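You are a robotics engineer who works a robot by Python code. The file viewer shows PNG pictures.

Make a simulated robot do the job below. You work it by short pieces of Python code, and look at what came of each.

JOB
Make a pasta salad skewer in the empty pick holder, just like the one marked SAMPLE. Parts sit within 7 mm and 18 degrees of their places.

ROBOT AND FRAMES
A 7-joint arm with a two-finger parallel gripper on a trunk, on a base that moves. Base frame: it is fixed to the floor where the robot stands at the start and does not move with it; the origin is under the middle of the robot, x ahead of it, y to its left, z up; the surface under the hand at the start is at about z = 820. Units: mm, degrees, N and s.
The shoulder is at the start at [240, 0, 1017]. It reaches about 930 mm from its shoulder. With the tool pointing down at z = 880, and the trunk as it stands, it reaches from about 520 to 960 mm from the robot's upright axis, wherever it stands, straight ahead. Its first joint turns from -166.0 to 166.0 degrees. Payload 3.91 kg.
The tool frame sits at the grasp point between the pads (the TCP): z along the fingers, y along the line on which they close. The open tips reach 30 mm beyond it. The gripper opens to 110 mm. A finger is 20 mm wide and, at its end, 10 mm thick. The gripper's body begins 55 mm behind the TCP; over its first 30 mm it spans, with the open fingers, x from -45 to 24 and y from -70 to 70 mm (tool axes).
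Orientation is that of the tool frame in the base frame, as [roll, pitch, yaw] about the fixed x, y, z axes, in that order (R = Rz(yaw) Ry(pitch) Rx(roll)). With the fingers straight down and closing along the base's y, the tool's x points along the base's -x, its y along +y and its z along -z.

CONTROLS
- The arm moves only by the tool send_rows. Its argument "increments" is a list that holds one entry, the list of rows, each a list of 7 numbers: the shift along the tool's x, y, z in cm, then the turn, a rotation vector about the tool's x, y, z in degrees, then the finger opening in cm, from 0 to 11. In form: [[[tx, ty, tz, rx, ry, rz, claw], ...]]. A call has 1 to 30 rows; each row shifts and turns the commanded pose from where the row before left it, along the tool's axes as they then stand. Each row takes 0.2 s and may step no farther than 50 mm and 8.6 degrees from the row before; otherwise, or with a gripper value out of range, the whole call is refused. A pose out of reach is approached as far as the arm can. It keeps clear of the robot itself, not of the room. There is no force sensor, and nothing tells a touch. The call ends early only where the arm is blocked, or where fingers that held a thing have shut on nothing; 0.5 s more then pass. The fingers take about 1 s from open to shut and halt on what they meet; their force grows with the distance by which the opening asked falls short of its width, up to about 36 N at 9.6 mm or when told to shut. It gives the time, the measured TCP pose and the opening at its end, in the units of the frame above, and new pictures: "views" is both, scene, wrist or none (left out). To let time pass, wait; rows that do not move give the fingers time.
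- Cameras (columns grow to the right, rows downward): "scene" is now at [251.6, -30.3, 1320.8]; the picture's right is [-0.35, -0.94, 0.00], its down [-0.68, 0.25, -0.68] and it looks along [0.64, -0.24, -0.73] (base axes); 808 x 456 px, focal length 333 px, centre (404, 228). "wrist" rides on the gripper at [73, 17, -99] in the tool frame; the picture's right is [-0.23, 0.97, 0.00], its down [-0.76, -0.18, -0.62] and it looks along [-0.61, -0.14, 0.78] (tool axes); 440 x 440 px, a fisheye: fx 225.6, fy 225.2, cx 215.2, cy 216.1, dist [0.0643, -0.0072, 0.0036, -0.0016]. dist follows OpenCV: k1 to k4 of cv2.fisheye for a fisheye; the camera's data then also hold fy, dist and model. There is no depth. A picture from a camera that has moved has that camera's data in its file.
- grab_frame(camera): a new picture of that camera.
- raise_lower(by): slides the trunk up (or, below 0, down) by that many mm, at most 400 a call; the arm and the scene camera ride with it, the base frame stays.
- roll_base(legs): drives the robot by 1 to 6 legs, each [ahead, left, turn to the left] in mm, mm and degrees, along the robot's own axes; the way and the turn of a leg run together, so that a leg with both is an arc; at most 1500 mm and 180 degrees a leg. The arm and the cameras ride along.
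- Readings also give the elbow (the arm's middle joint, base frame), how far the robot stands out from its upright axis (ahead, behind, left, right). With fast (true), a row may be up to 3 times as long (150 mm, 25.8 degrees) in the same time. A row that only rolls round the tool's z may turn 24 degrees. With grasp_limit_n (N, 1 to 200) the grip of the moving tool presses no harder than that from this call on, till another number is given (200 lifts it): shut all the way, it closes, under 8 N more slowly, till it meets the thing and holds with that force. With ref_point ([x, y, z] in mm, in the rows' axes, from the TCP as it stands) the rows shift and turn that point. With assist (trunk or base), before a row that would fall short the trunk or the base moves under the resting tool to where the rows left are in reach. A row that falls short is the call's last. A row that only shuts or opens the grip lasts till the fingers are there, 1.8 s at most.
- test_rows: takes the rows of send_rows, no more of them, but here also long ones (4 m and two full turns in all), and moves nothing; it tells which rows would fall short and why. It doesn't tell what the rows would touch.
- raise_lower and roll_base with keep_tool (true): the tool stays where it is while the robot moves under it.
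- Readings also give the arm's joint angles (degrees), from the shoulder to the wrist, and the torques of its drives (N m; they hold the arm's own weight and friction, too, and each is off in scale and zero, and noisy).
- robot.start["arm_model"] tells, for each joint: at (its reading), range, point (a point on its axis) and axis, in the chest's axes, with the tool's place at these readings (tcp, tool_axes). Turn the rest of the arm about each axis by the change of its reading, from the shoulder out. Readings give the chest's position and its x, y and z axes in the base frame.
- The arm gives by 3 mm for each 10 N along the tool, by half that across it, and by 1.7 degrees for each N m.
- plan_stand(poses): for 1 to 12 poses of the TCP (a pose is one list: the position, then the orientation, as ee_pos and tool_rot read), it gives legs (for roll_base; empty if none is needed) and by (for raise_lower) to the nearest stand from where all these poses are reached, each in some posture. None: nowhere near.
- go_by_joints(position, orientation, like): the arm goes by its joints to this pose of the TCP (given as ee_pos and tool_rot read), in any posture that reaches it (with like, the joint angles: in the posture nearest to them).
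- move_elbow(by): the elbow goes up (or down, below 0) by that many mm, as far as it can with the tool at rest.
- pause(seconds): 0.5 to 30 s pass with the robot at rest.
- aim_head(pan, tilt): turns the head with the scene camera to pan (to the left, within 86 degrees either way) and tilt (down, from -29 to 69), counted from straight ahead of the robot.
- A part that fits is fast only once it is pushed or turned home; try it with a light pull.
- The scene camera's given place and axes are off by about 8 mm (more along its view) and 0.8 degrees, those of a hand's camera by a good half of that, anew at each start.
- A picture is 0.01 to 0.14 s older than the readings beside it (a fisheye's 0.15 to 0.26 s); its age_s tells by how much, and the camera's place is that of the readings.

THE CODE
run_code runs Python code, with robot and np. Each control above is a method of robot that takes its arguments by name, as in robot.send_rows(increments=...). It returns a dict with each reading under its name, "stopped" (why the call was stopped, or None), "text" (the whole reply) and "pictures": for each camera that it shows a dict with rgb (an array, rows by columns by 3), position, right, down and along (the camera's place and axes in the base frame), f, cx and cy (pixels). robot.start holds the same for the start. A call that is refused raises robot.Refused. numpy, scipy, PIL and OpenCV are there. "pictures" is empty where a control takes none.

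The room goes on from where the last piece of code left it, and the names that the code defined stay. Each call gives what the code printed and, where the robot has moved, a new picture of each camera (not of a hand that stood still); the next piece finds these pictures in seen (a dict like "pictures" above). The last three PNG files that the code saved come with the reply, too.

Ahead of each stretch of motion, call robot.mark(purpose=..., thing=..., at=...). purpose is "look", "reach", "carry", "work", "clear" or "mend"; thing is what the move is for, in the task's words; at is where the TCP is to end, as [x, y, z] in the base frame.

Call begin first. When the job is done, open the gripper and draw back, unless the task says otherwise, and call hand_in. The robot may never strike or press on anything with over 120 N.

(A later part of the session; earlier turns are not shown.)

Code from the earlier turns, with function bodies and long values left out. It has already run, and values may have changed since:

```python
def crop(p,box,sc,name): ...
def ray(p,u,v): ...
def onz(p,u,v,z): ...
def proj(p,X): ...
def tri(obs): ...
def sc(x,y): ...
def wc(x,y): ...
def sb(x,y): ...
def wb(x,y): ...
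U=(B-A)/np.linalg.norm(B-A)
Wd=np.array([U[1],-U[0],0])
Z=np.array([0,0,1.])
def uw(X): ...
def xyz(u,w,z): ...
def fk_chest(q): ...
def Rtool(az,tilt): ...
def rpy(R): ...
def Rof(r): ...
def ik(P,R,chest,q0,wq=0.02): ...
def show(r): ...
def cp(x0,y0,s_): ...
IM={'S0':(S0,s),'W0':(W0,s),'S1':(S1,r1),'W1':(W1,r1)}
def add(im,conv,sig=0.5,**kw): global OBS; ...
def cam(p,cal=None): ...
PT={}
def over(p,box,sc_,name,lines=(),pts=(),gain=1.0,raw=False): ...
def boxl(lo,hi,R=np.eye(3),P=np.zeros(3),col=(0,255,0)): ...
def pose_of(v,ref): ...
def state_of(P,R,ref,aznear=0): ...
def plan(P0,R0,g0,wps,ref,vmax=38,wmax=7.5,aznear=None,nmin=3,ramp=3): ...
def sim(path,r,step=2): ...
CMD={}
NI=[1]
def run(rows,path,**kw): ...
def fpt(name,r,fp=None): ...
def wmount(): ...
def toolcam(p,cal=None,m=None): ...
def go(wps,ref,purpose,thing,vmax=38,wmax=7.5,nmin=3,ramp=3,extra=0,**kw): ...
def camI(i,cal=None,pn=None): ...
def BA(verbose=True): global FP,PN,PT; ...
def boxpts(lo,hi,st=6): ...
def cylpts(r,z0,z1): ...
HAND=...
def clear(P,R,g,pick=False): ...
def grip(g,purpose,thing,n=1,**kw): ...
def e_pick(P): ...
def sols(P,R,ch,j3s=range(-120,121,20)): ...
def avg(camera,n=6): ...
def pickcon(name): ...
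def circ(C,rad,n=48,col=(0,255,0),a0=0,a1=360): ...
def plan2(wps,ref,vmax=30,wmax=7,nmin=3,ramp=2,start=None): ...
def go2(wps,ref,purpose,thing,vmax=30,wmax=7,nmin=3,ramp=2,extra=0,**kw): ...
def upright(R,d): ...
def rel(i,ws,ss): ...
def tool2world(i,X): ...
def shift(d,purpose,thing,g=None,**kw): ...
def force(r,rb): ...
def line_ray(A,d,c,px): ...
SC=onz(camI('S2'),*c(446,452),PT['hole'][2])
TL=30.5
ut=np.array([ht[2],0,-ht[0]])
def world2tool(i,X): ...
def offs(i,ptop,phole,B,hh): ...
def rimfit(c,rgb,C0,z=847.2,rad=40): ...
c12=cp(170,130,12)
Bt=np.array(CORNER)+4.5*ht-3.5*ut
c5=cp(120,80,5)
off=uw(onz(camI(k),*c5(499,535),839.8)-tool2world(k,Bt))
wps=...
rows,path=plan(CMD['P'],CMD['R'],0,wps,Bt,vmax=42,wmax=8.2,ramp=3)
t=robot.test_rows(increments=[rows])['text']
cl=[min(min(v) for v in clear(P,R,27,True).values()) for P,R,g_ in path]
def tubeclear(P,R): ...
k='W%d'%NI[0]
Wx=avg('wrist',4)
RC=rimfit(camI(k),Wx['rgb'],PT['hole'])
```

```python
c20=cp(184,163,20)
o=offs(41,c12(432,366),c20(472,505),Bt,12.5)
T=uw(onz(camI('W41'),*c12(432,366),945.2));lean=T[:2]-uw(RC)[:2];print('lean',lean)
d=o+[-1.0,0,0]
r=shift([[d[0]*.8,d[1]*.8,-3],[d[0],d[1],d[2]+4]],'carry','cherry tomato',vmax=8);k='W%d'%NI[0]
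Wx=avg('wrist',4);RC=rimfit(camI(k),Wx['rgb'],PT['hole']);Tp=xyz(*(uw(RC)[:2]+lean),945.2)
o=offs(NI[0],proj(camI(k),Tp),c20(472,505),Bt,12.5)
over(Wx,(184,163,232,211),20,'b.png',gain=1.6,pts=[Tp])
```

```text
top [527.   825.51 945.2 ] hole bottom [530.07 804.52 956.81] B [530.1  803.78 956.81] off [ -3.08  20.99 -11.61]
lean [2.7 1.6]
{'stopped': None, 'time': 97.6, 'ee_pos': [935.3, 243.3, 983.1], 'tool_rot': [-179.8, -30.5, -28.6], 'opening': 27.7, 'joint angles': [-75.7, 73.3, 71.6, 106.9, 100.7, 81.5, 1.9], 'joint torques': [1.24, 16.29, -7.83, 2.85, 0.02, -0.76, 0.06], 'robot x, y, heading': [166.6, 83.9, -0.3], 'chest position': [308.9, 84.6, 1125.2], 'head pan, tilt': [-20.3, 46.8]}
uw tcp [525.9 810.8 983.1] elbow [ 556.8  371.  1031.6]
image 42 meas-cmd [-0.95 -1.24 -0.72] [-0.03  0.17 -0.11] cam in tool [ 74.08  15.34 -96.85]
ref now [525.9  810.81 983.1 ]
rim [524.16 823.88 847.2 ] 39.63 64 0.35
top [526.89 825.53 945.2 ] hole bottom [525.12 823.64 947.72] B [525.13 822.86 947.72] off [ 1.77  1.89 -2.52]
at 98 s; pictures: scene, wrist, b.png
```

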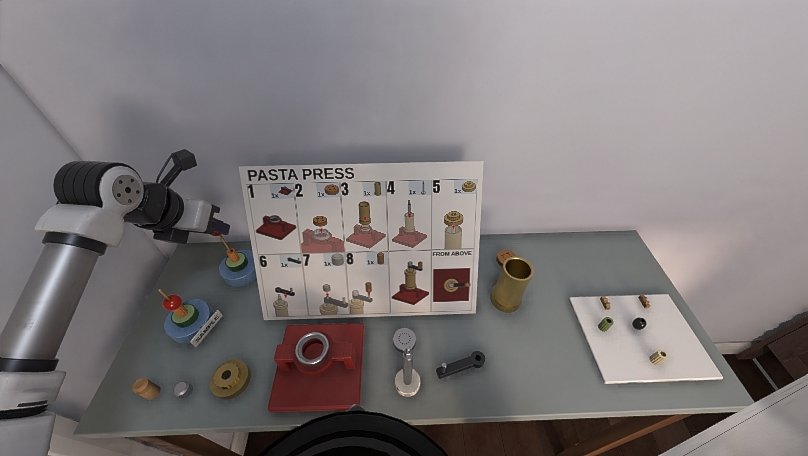

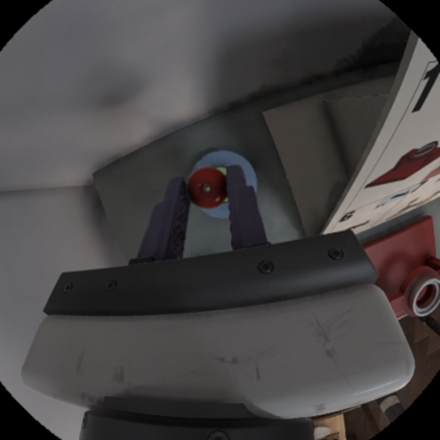

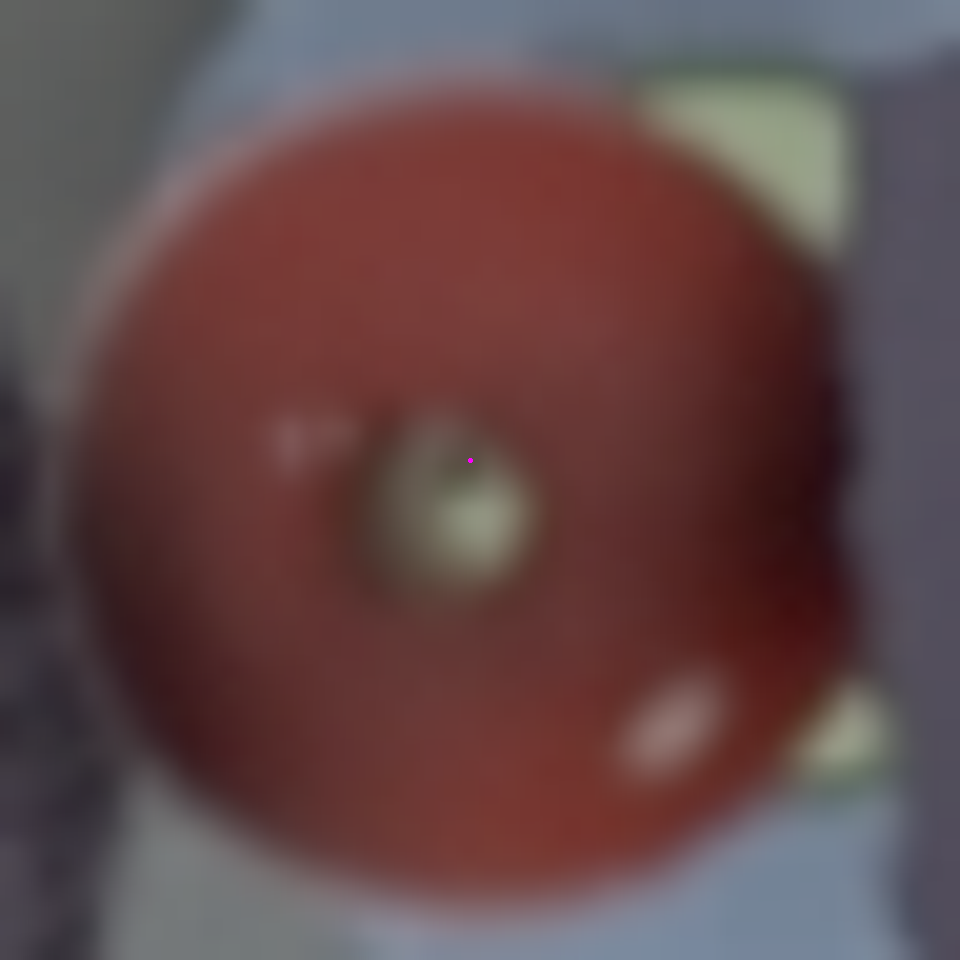

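```python
r=shift([1.5,2.4,0],'carry','cherry tomato',vmax=3,nmin=2);k='W%d'%NI[0]
Wx=avg('wrist',4);RC=rimfit(camI(k),Wx['rgb'],PT['hole']);Tp=xyz(*(uw(RC)[:2]+lean),945.2)
o=offs(NI[0],proj(camI(k),Tp),c20(472,505),Bt,12.5)
over(Wx,(184,163,232,211),20,'b.png',gain=1.6,pts=[Tp])
```

```text
{'stopped': None, 'time': 98.7, 'ee_pos': [938.5, 242.4, 982.6], 'tool_rot': [-179.9, -30.5, -28.6], 'opening': 27.7, 'joint angles': [-75.3, 73.4, 71.6, 106.4, 100.7, 81.3, 2.1], 'joint torques': [0.04, 17.06, -8.3, 2.84, -0.02, -0.67, 0.08], 'robot x, y, heading': [166.6, 83.9, -0.3], 'chest position': [309.0, 84.5, 1125.2], 'head pan, tilt': [-20.3, 46.8]}
uw tcp [526.1 814.1 982.6] elbow [ 559.5  372.  1034.1]
image 43 meas-cmd [-2.3  -0.32 -1.22] [-0.02  0.08 -0.16] cam in tool [ 73.15  15.39 -98.53]
ref now [526.05 814.13 982.6 ]
rim [523.41 823.74 847.2 ] 39.84 63 0.23
top [526.13 825.38 945.2 ] hole bottom [525.76 825.82 948.24] B [525.73 825.08 948.24] off [ 0.38 -0.44 -3.04]
at 99 s; pictures: scene, wrist, b.png
```

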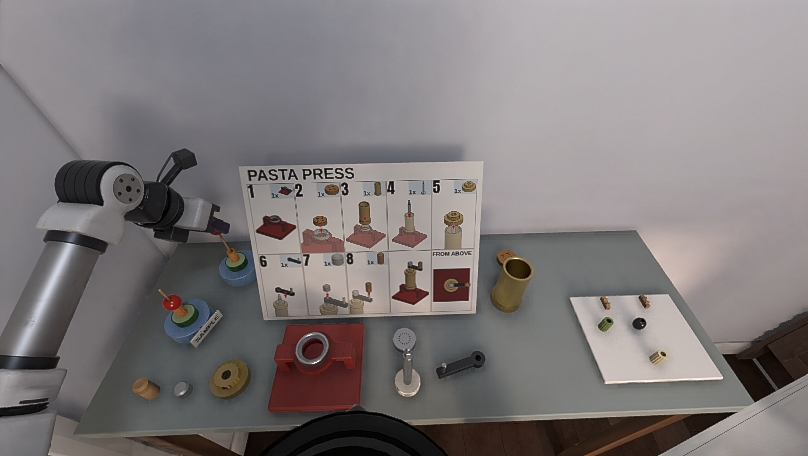

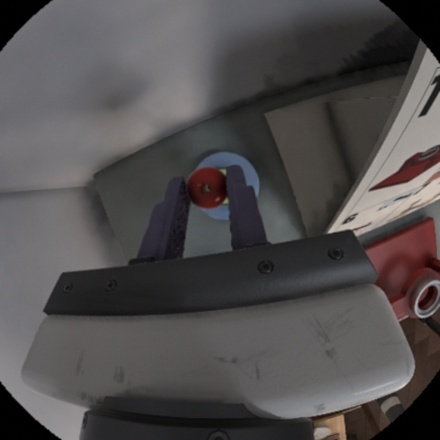

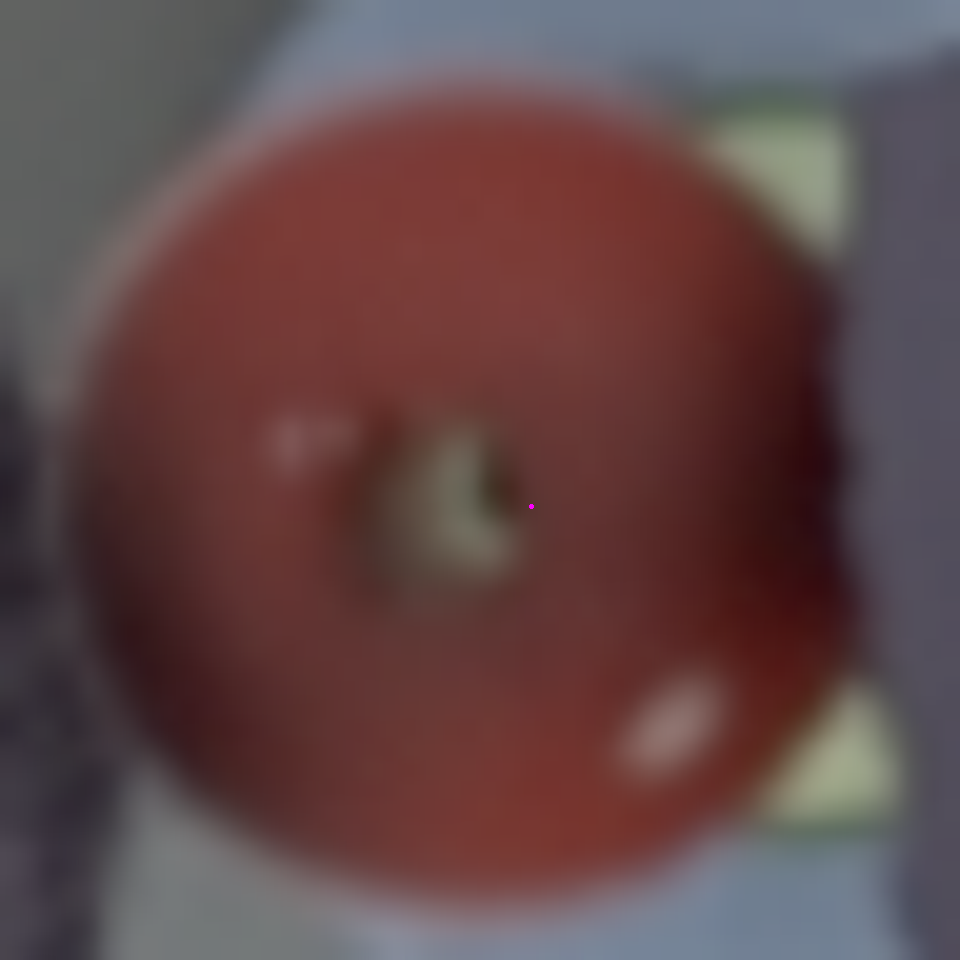

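```python
rb=r
r=shift([[-0.4,0,-4],[-0.5,0,-13]],'work','cherry tomato',vmax=2.5);k='W%d'%NI[0]
print('force',force(r,rb))
Wx=avg('wrist',3);RC=rimfit(camI(k),Wx['rgb'],PT['hole']);Tp=xyz(*(uw(RC)[:2]+lean),945.2)
o=offs(NI[0],proj(camI(k),Tp),c20(472,505),Bt,12.5)
over(Wx,(184,163,232,211),20,'b.png',gain=1.6,pts=[Tp])
```

```text
{'stopped': None, 'time': 100.3, 'ee_pos': [940.4, 243.9, 970.5], 'tool_rot': [-179.8, -30.5, -28.6], 'opening': 27.7, 'joint angles': [-75.8, 72.4, 72.8, 106.6, 101.8, 80.4, 2.5], 'joint torques': [0.49, 16.13, -8.23, 2.92, 0.08, -0.73, 0.09], 'robot x, y, heading': [166.6, 83.9, -0.3], 'chest position': [309.0, 84.5, 1125.2], 'head pan, tilt': [-20.3, 46.8]}
uw tcp [528.1 815.5 970.5] elbow [ 554.9  371.4 1024.7]
image 44 meas-cmd [ 0.22  1.01 -0.32] [-0.03  0.17 -0.11] cam in tool [ 72.52  17.21 -98.94]
ref now [528.08 815.46 970.5 ]
force [ 0.4 -1.1  1. ]
rim [524.04 823.11 847.2 ] 39.77 67 0.28
top [526.78 824.75 945.2 ] hole bottom [526.13 825.87 936.15] B [526.12 825.14 936.15] off [ 0.65 -1.12  9.05]
at 100 s; pictures: scene, wrist, b.png
```

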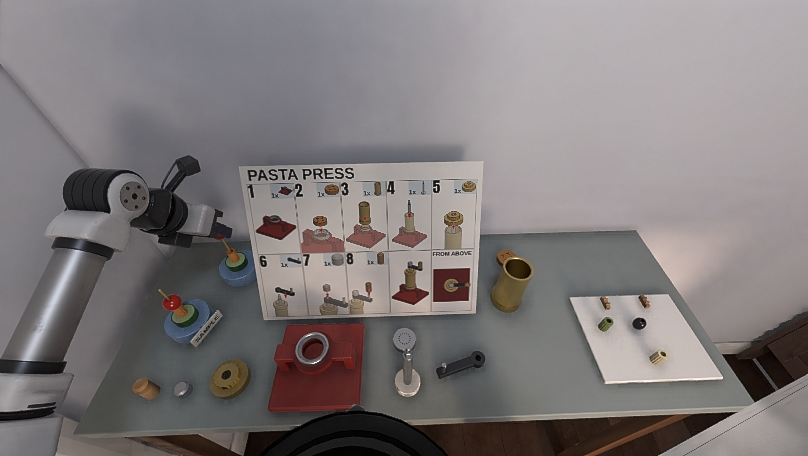

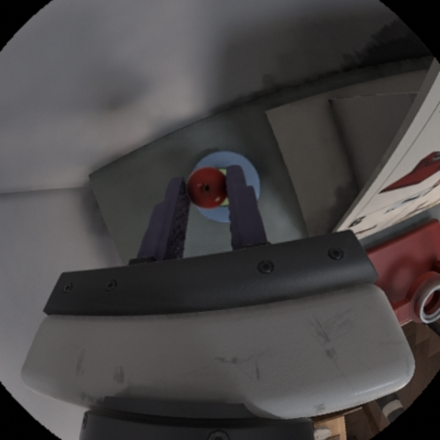

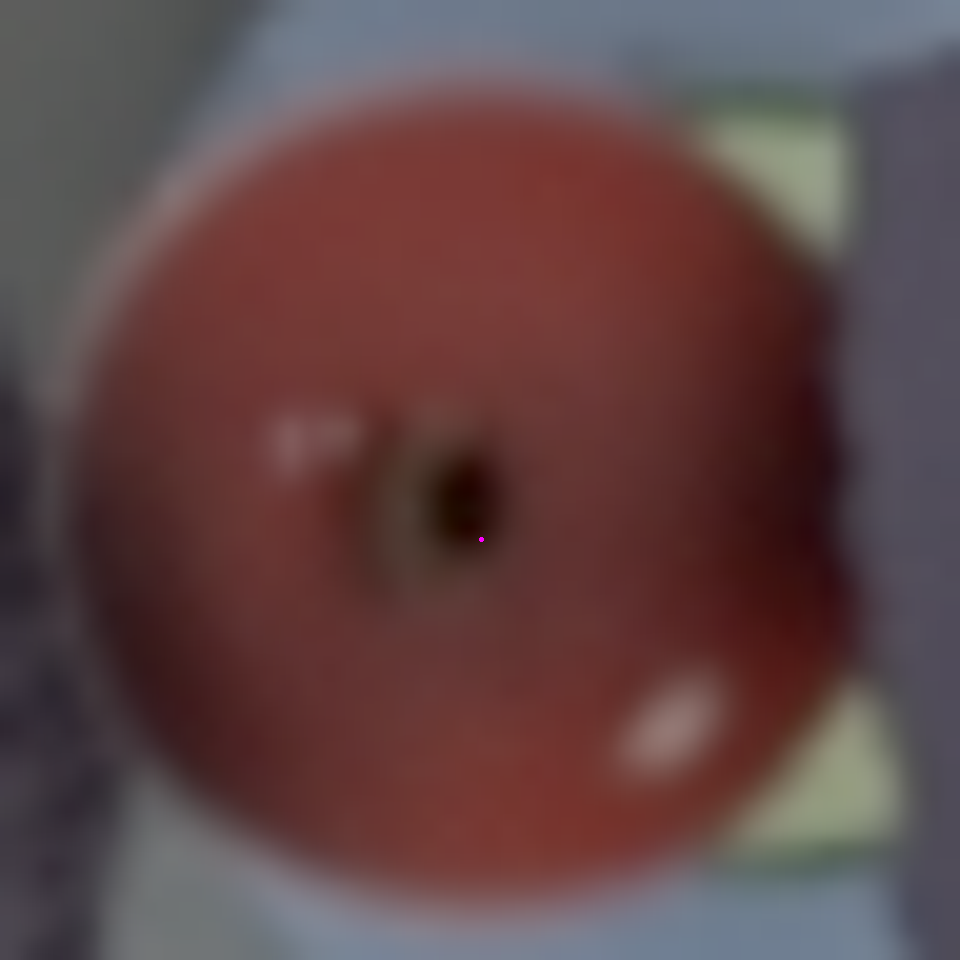

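```python
rb=r
r=shift([-1.5,-1.8,-46.5],'work','cherry tomato',vmax=7,ramp=4);k='W%d'%NI[0]
print('force',force(r,rb))
Wx=avg('wrist',2);rimfit(camI(k),Wx['rgb'],PT['hole']);print(uw(tool2world(k,Bt)))
over(Wx,(150,130,270,250),9,'a.png',gain=1.5)
over(avg('scene',2),(195,210,270,295),12,'b.png',gain=1.4,pts=circ(PT['hole'],40))
```

```text
{'stopped': None, 'time': 102.4, 'ee_pos': [937.9, 244.6, 925.1], 'tool_rot': [-179.8, -30.6, -28.6], 'opening': 27.7, 'joint angles': [-77.5, 68.7, 77.0, 106.9, 105.6, 77.2, 4.0], 'joint torques': [0.16, 14.54, -6.31, 2.94, 0.14, -0.32, 0.16], 'robot x, y, heading': [166.7, 83.9, -0.3], 'chest position': [308.8, 84.5, 1125.3], 'head pan, tilt': [-20.3, 46.8]}
uw tcp [528.  812.9 925.1] elbow [ 544.8  362.6 1002. ]
image 45 meas-cmd [1.6  0.22 0.78] [-0.13  0.15 -0.11] cam in tool [ 73.03  18.73 -99.54]
ref now [527.95 812.87 925.1 ]
force [0.8 1.4 3.8]
rim [523.2  822.22 847.2 ] 39.82 75 0.2
[524.7 822.6 891.6]
at 102 s; pictures: scene, wrist, a.png, b.png
```

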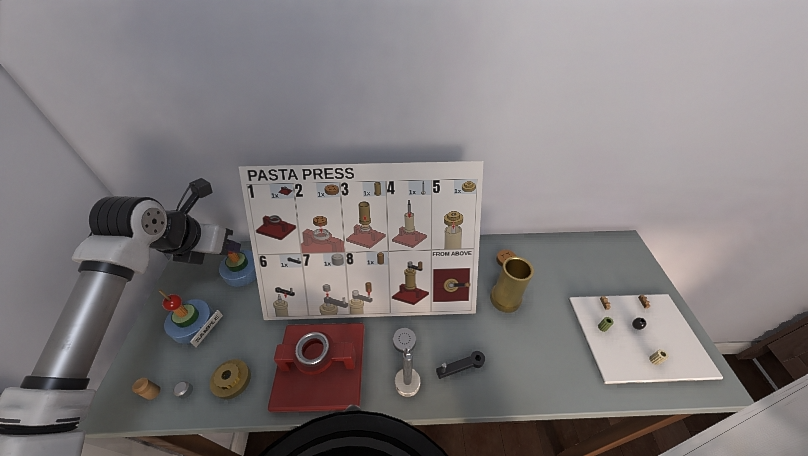

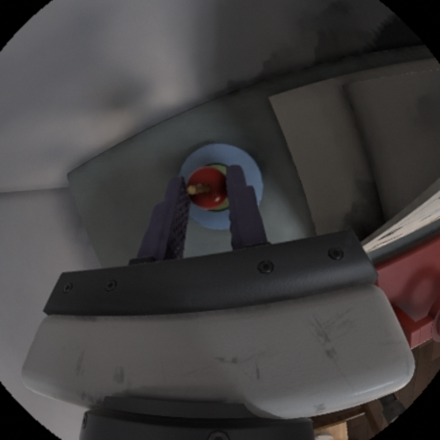

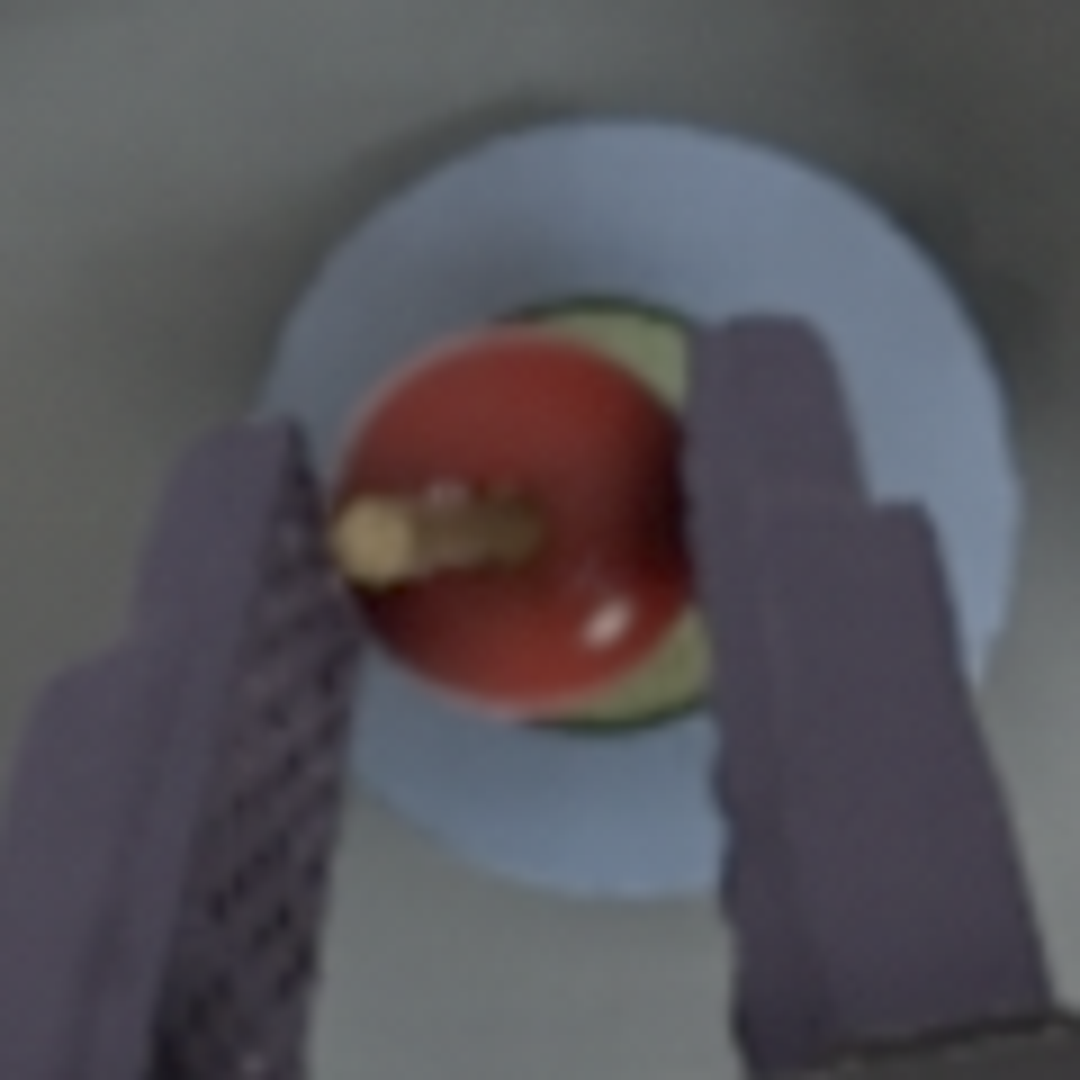

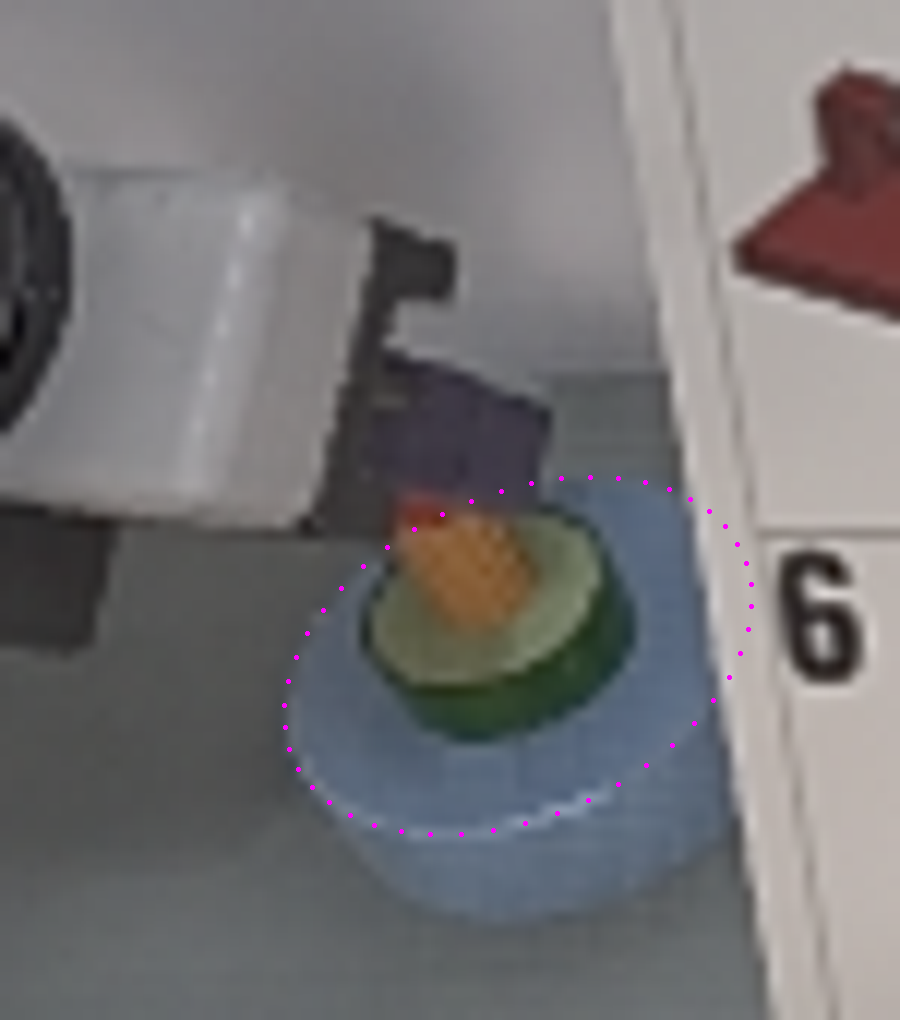

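```python
r=grip(44,'clear','cherry tomato')
st=state_of(CMD['P'],CMD['R'],Bt,350)
r=go([[st[0]+3,st[1]-18,940,350,TL,50],[535,735,1060,350,TL,70]],Bt,'clear','pasta salad skewer',vmax=32,ramp=3);k='W%d'%NI[0]
Sx=avg('scene',4);Wx=avg('wrist',3)
def model(C): return circ(C,40,30)+circ(C+16*Z,20.5,16)+[C+57*Z,C+98*Z]
over(Sx,(150,220,270,350),8,'a.png',gain=1.3)
over(Sx,(150,220,270,350),8,'b.png',gain=1.3,pts=model(PT['hole'])+model(SC))
RC=rimfit(camI(k),Wx['rgb'],PT['hole'])
over(Wx,(140,90,280,240),7,'c.png',gain=1.4,pts=[RC+57*Z,RC+98*Z,SC+57*Z,SC+98*Z])
```

```text
{'stopped': None, 'time': 103.2, 'ee_pos': [936.9, 243.2, 923.5], 'tool_rot': [-179.8, -30.7, -28.6], 'opening': 43.9, 'joint angles': [-77.6, 68.5, 77.2, 107.0, 105.8, 77.0, 4.1], 'joint torques': [1.08, 15.86, -8.38, 3.22, -0.06, -0.54, 0.0], 'robot x, y, heading': [166.7, 83.9, -0.3], 'chest position': [309.0, 84.6, 1125.1], 'head pan, tilt': [-20.3, 46.8]}
uw tcp [526.3 812.4 923.5] elbow [ 548.1  362.4 1001.1]
image 46 meas-cmd [-0.04 -0.29 -0.82] [-0.23  0.13 -0.11] cam in tool [ 72.96  15.77 -98.15]
{'stopped': None, 'time': 105.5, 'ee_pos': [856.5, 280.1, 1093.6], 'tool_rot': [-179.9, -30.7, -28.4], 'opening': 68.4, 'joint angles': [-84.4, 80.0, 59.9, 113.0, 87.1, 90.9, 1.4], 'joint torques': [0.54, 16.21, -7.61, 0.7, -0.1, -0.57, 0.1], 'robot x, y, heading': [166.6, 83.9, -0.3], 'chest position': [307.8, 84.4, 1125.3], 'head pan, tilt': [-20.3, 46.8]}
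uw tcp [ 536.   724.4 1093.6] elbow [ 565.4  312.9 1081. ]
image 47 meas-cmd [-0.97  0.37 -0.82] [-0.21  0.05  0.04] cam in tool [ 73.74  17.12 -97.9 ]
ref now [ 534.07  735.49 1059.21  350.04   30.7 ]
rim [523.55 822.93 847.2 ] 40.08 101 0.47
at 105 s; pictures: scene, wrist, a.png, b.png, c.png
```

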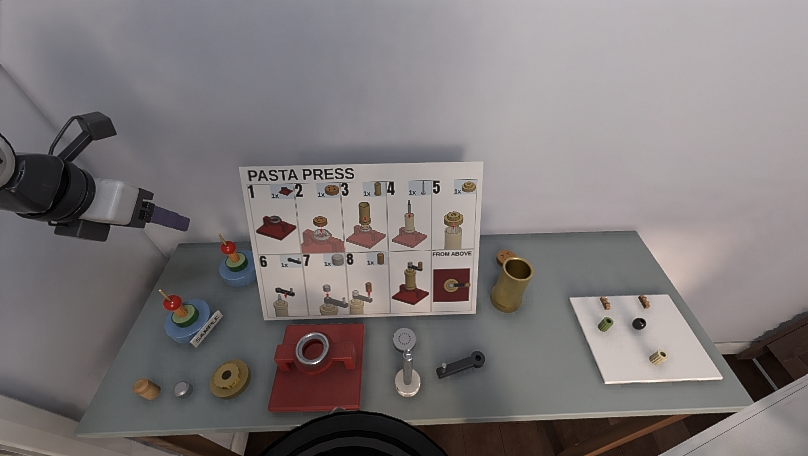

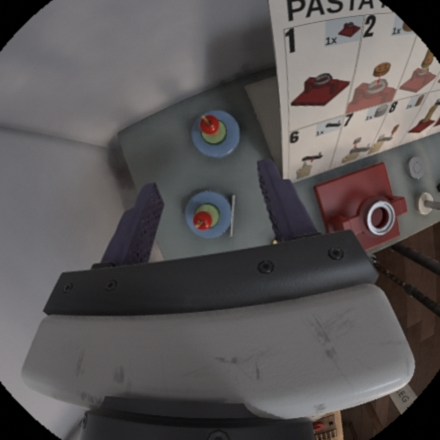

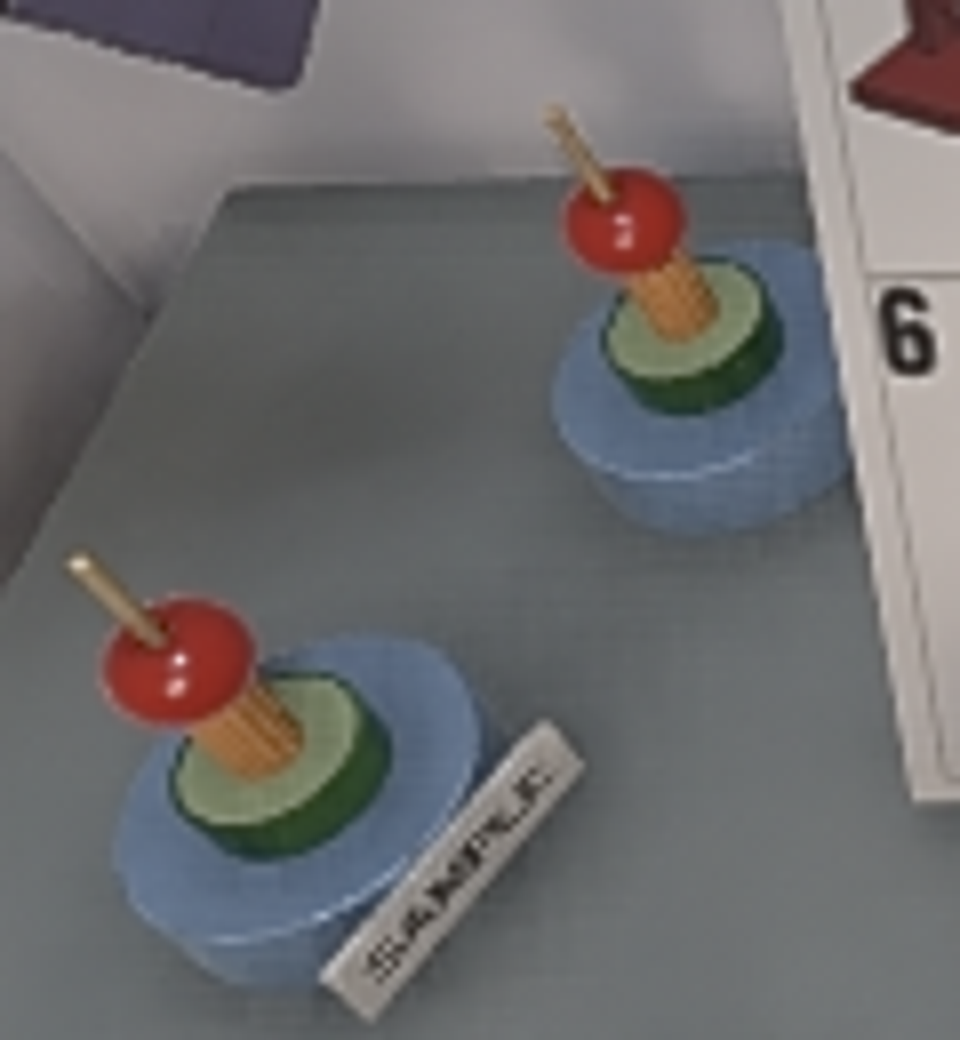

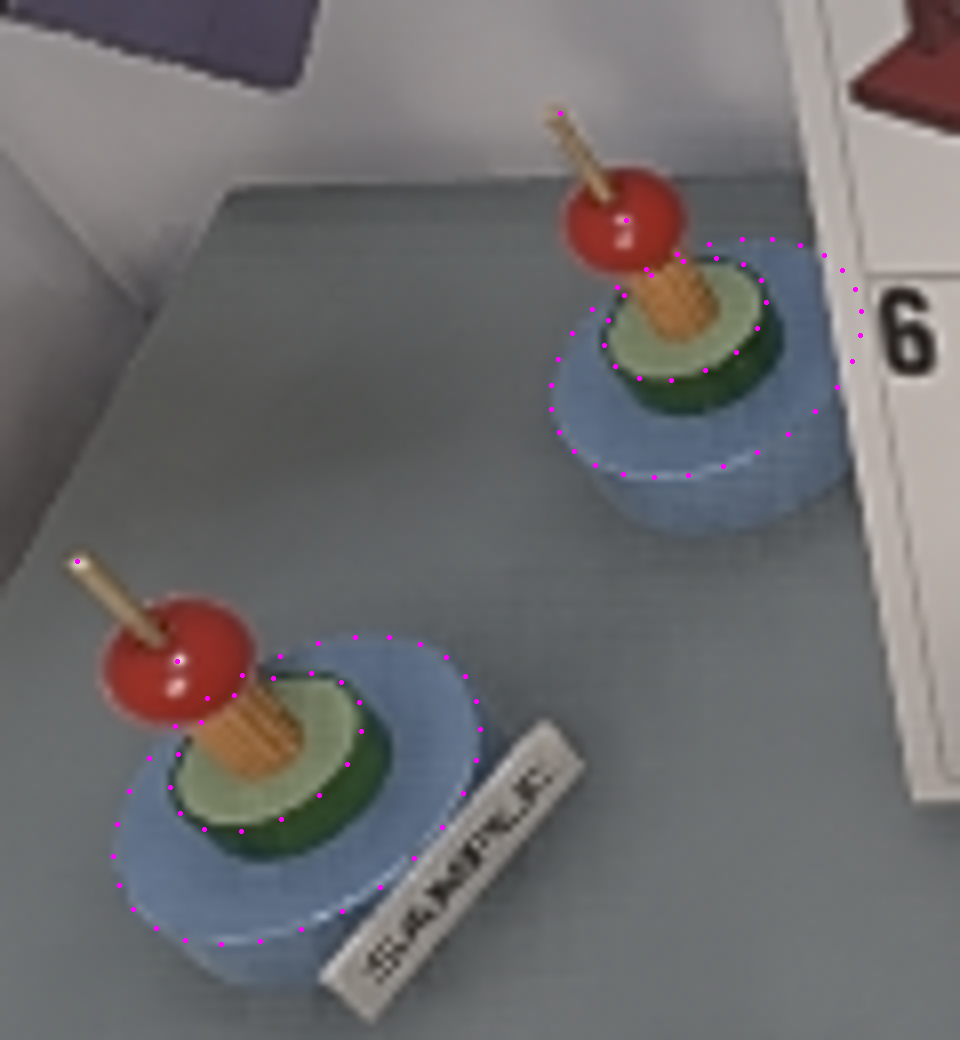

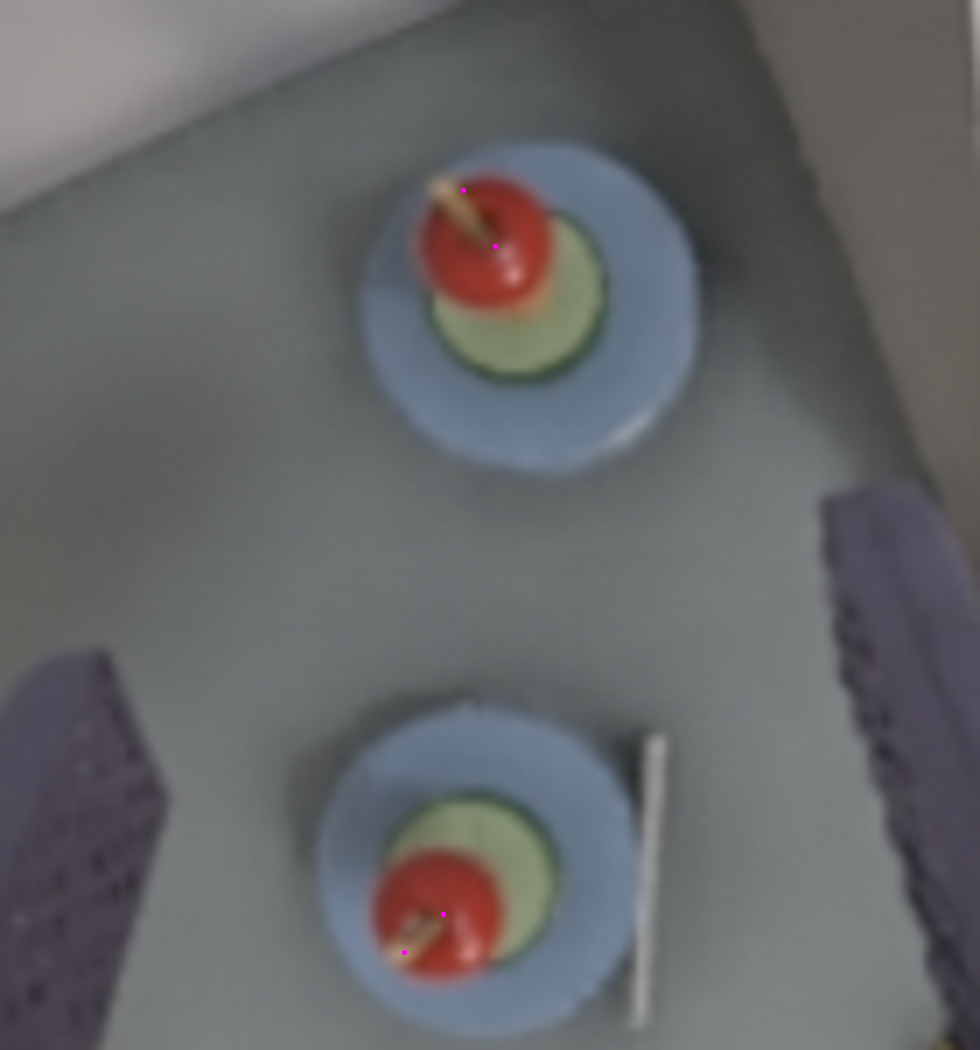

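Request:
hand_in()

```text
Handed in.
```

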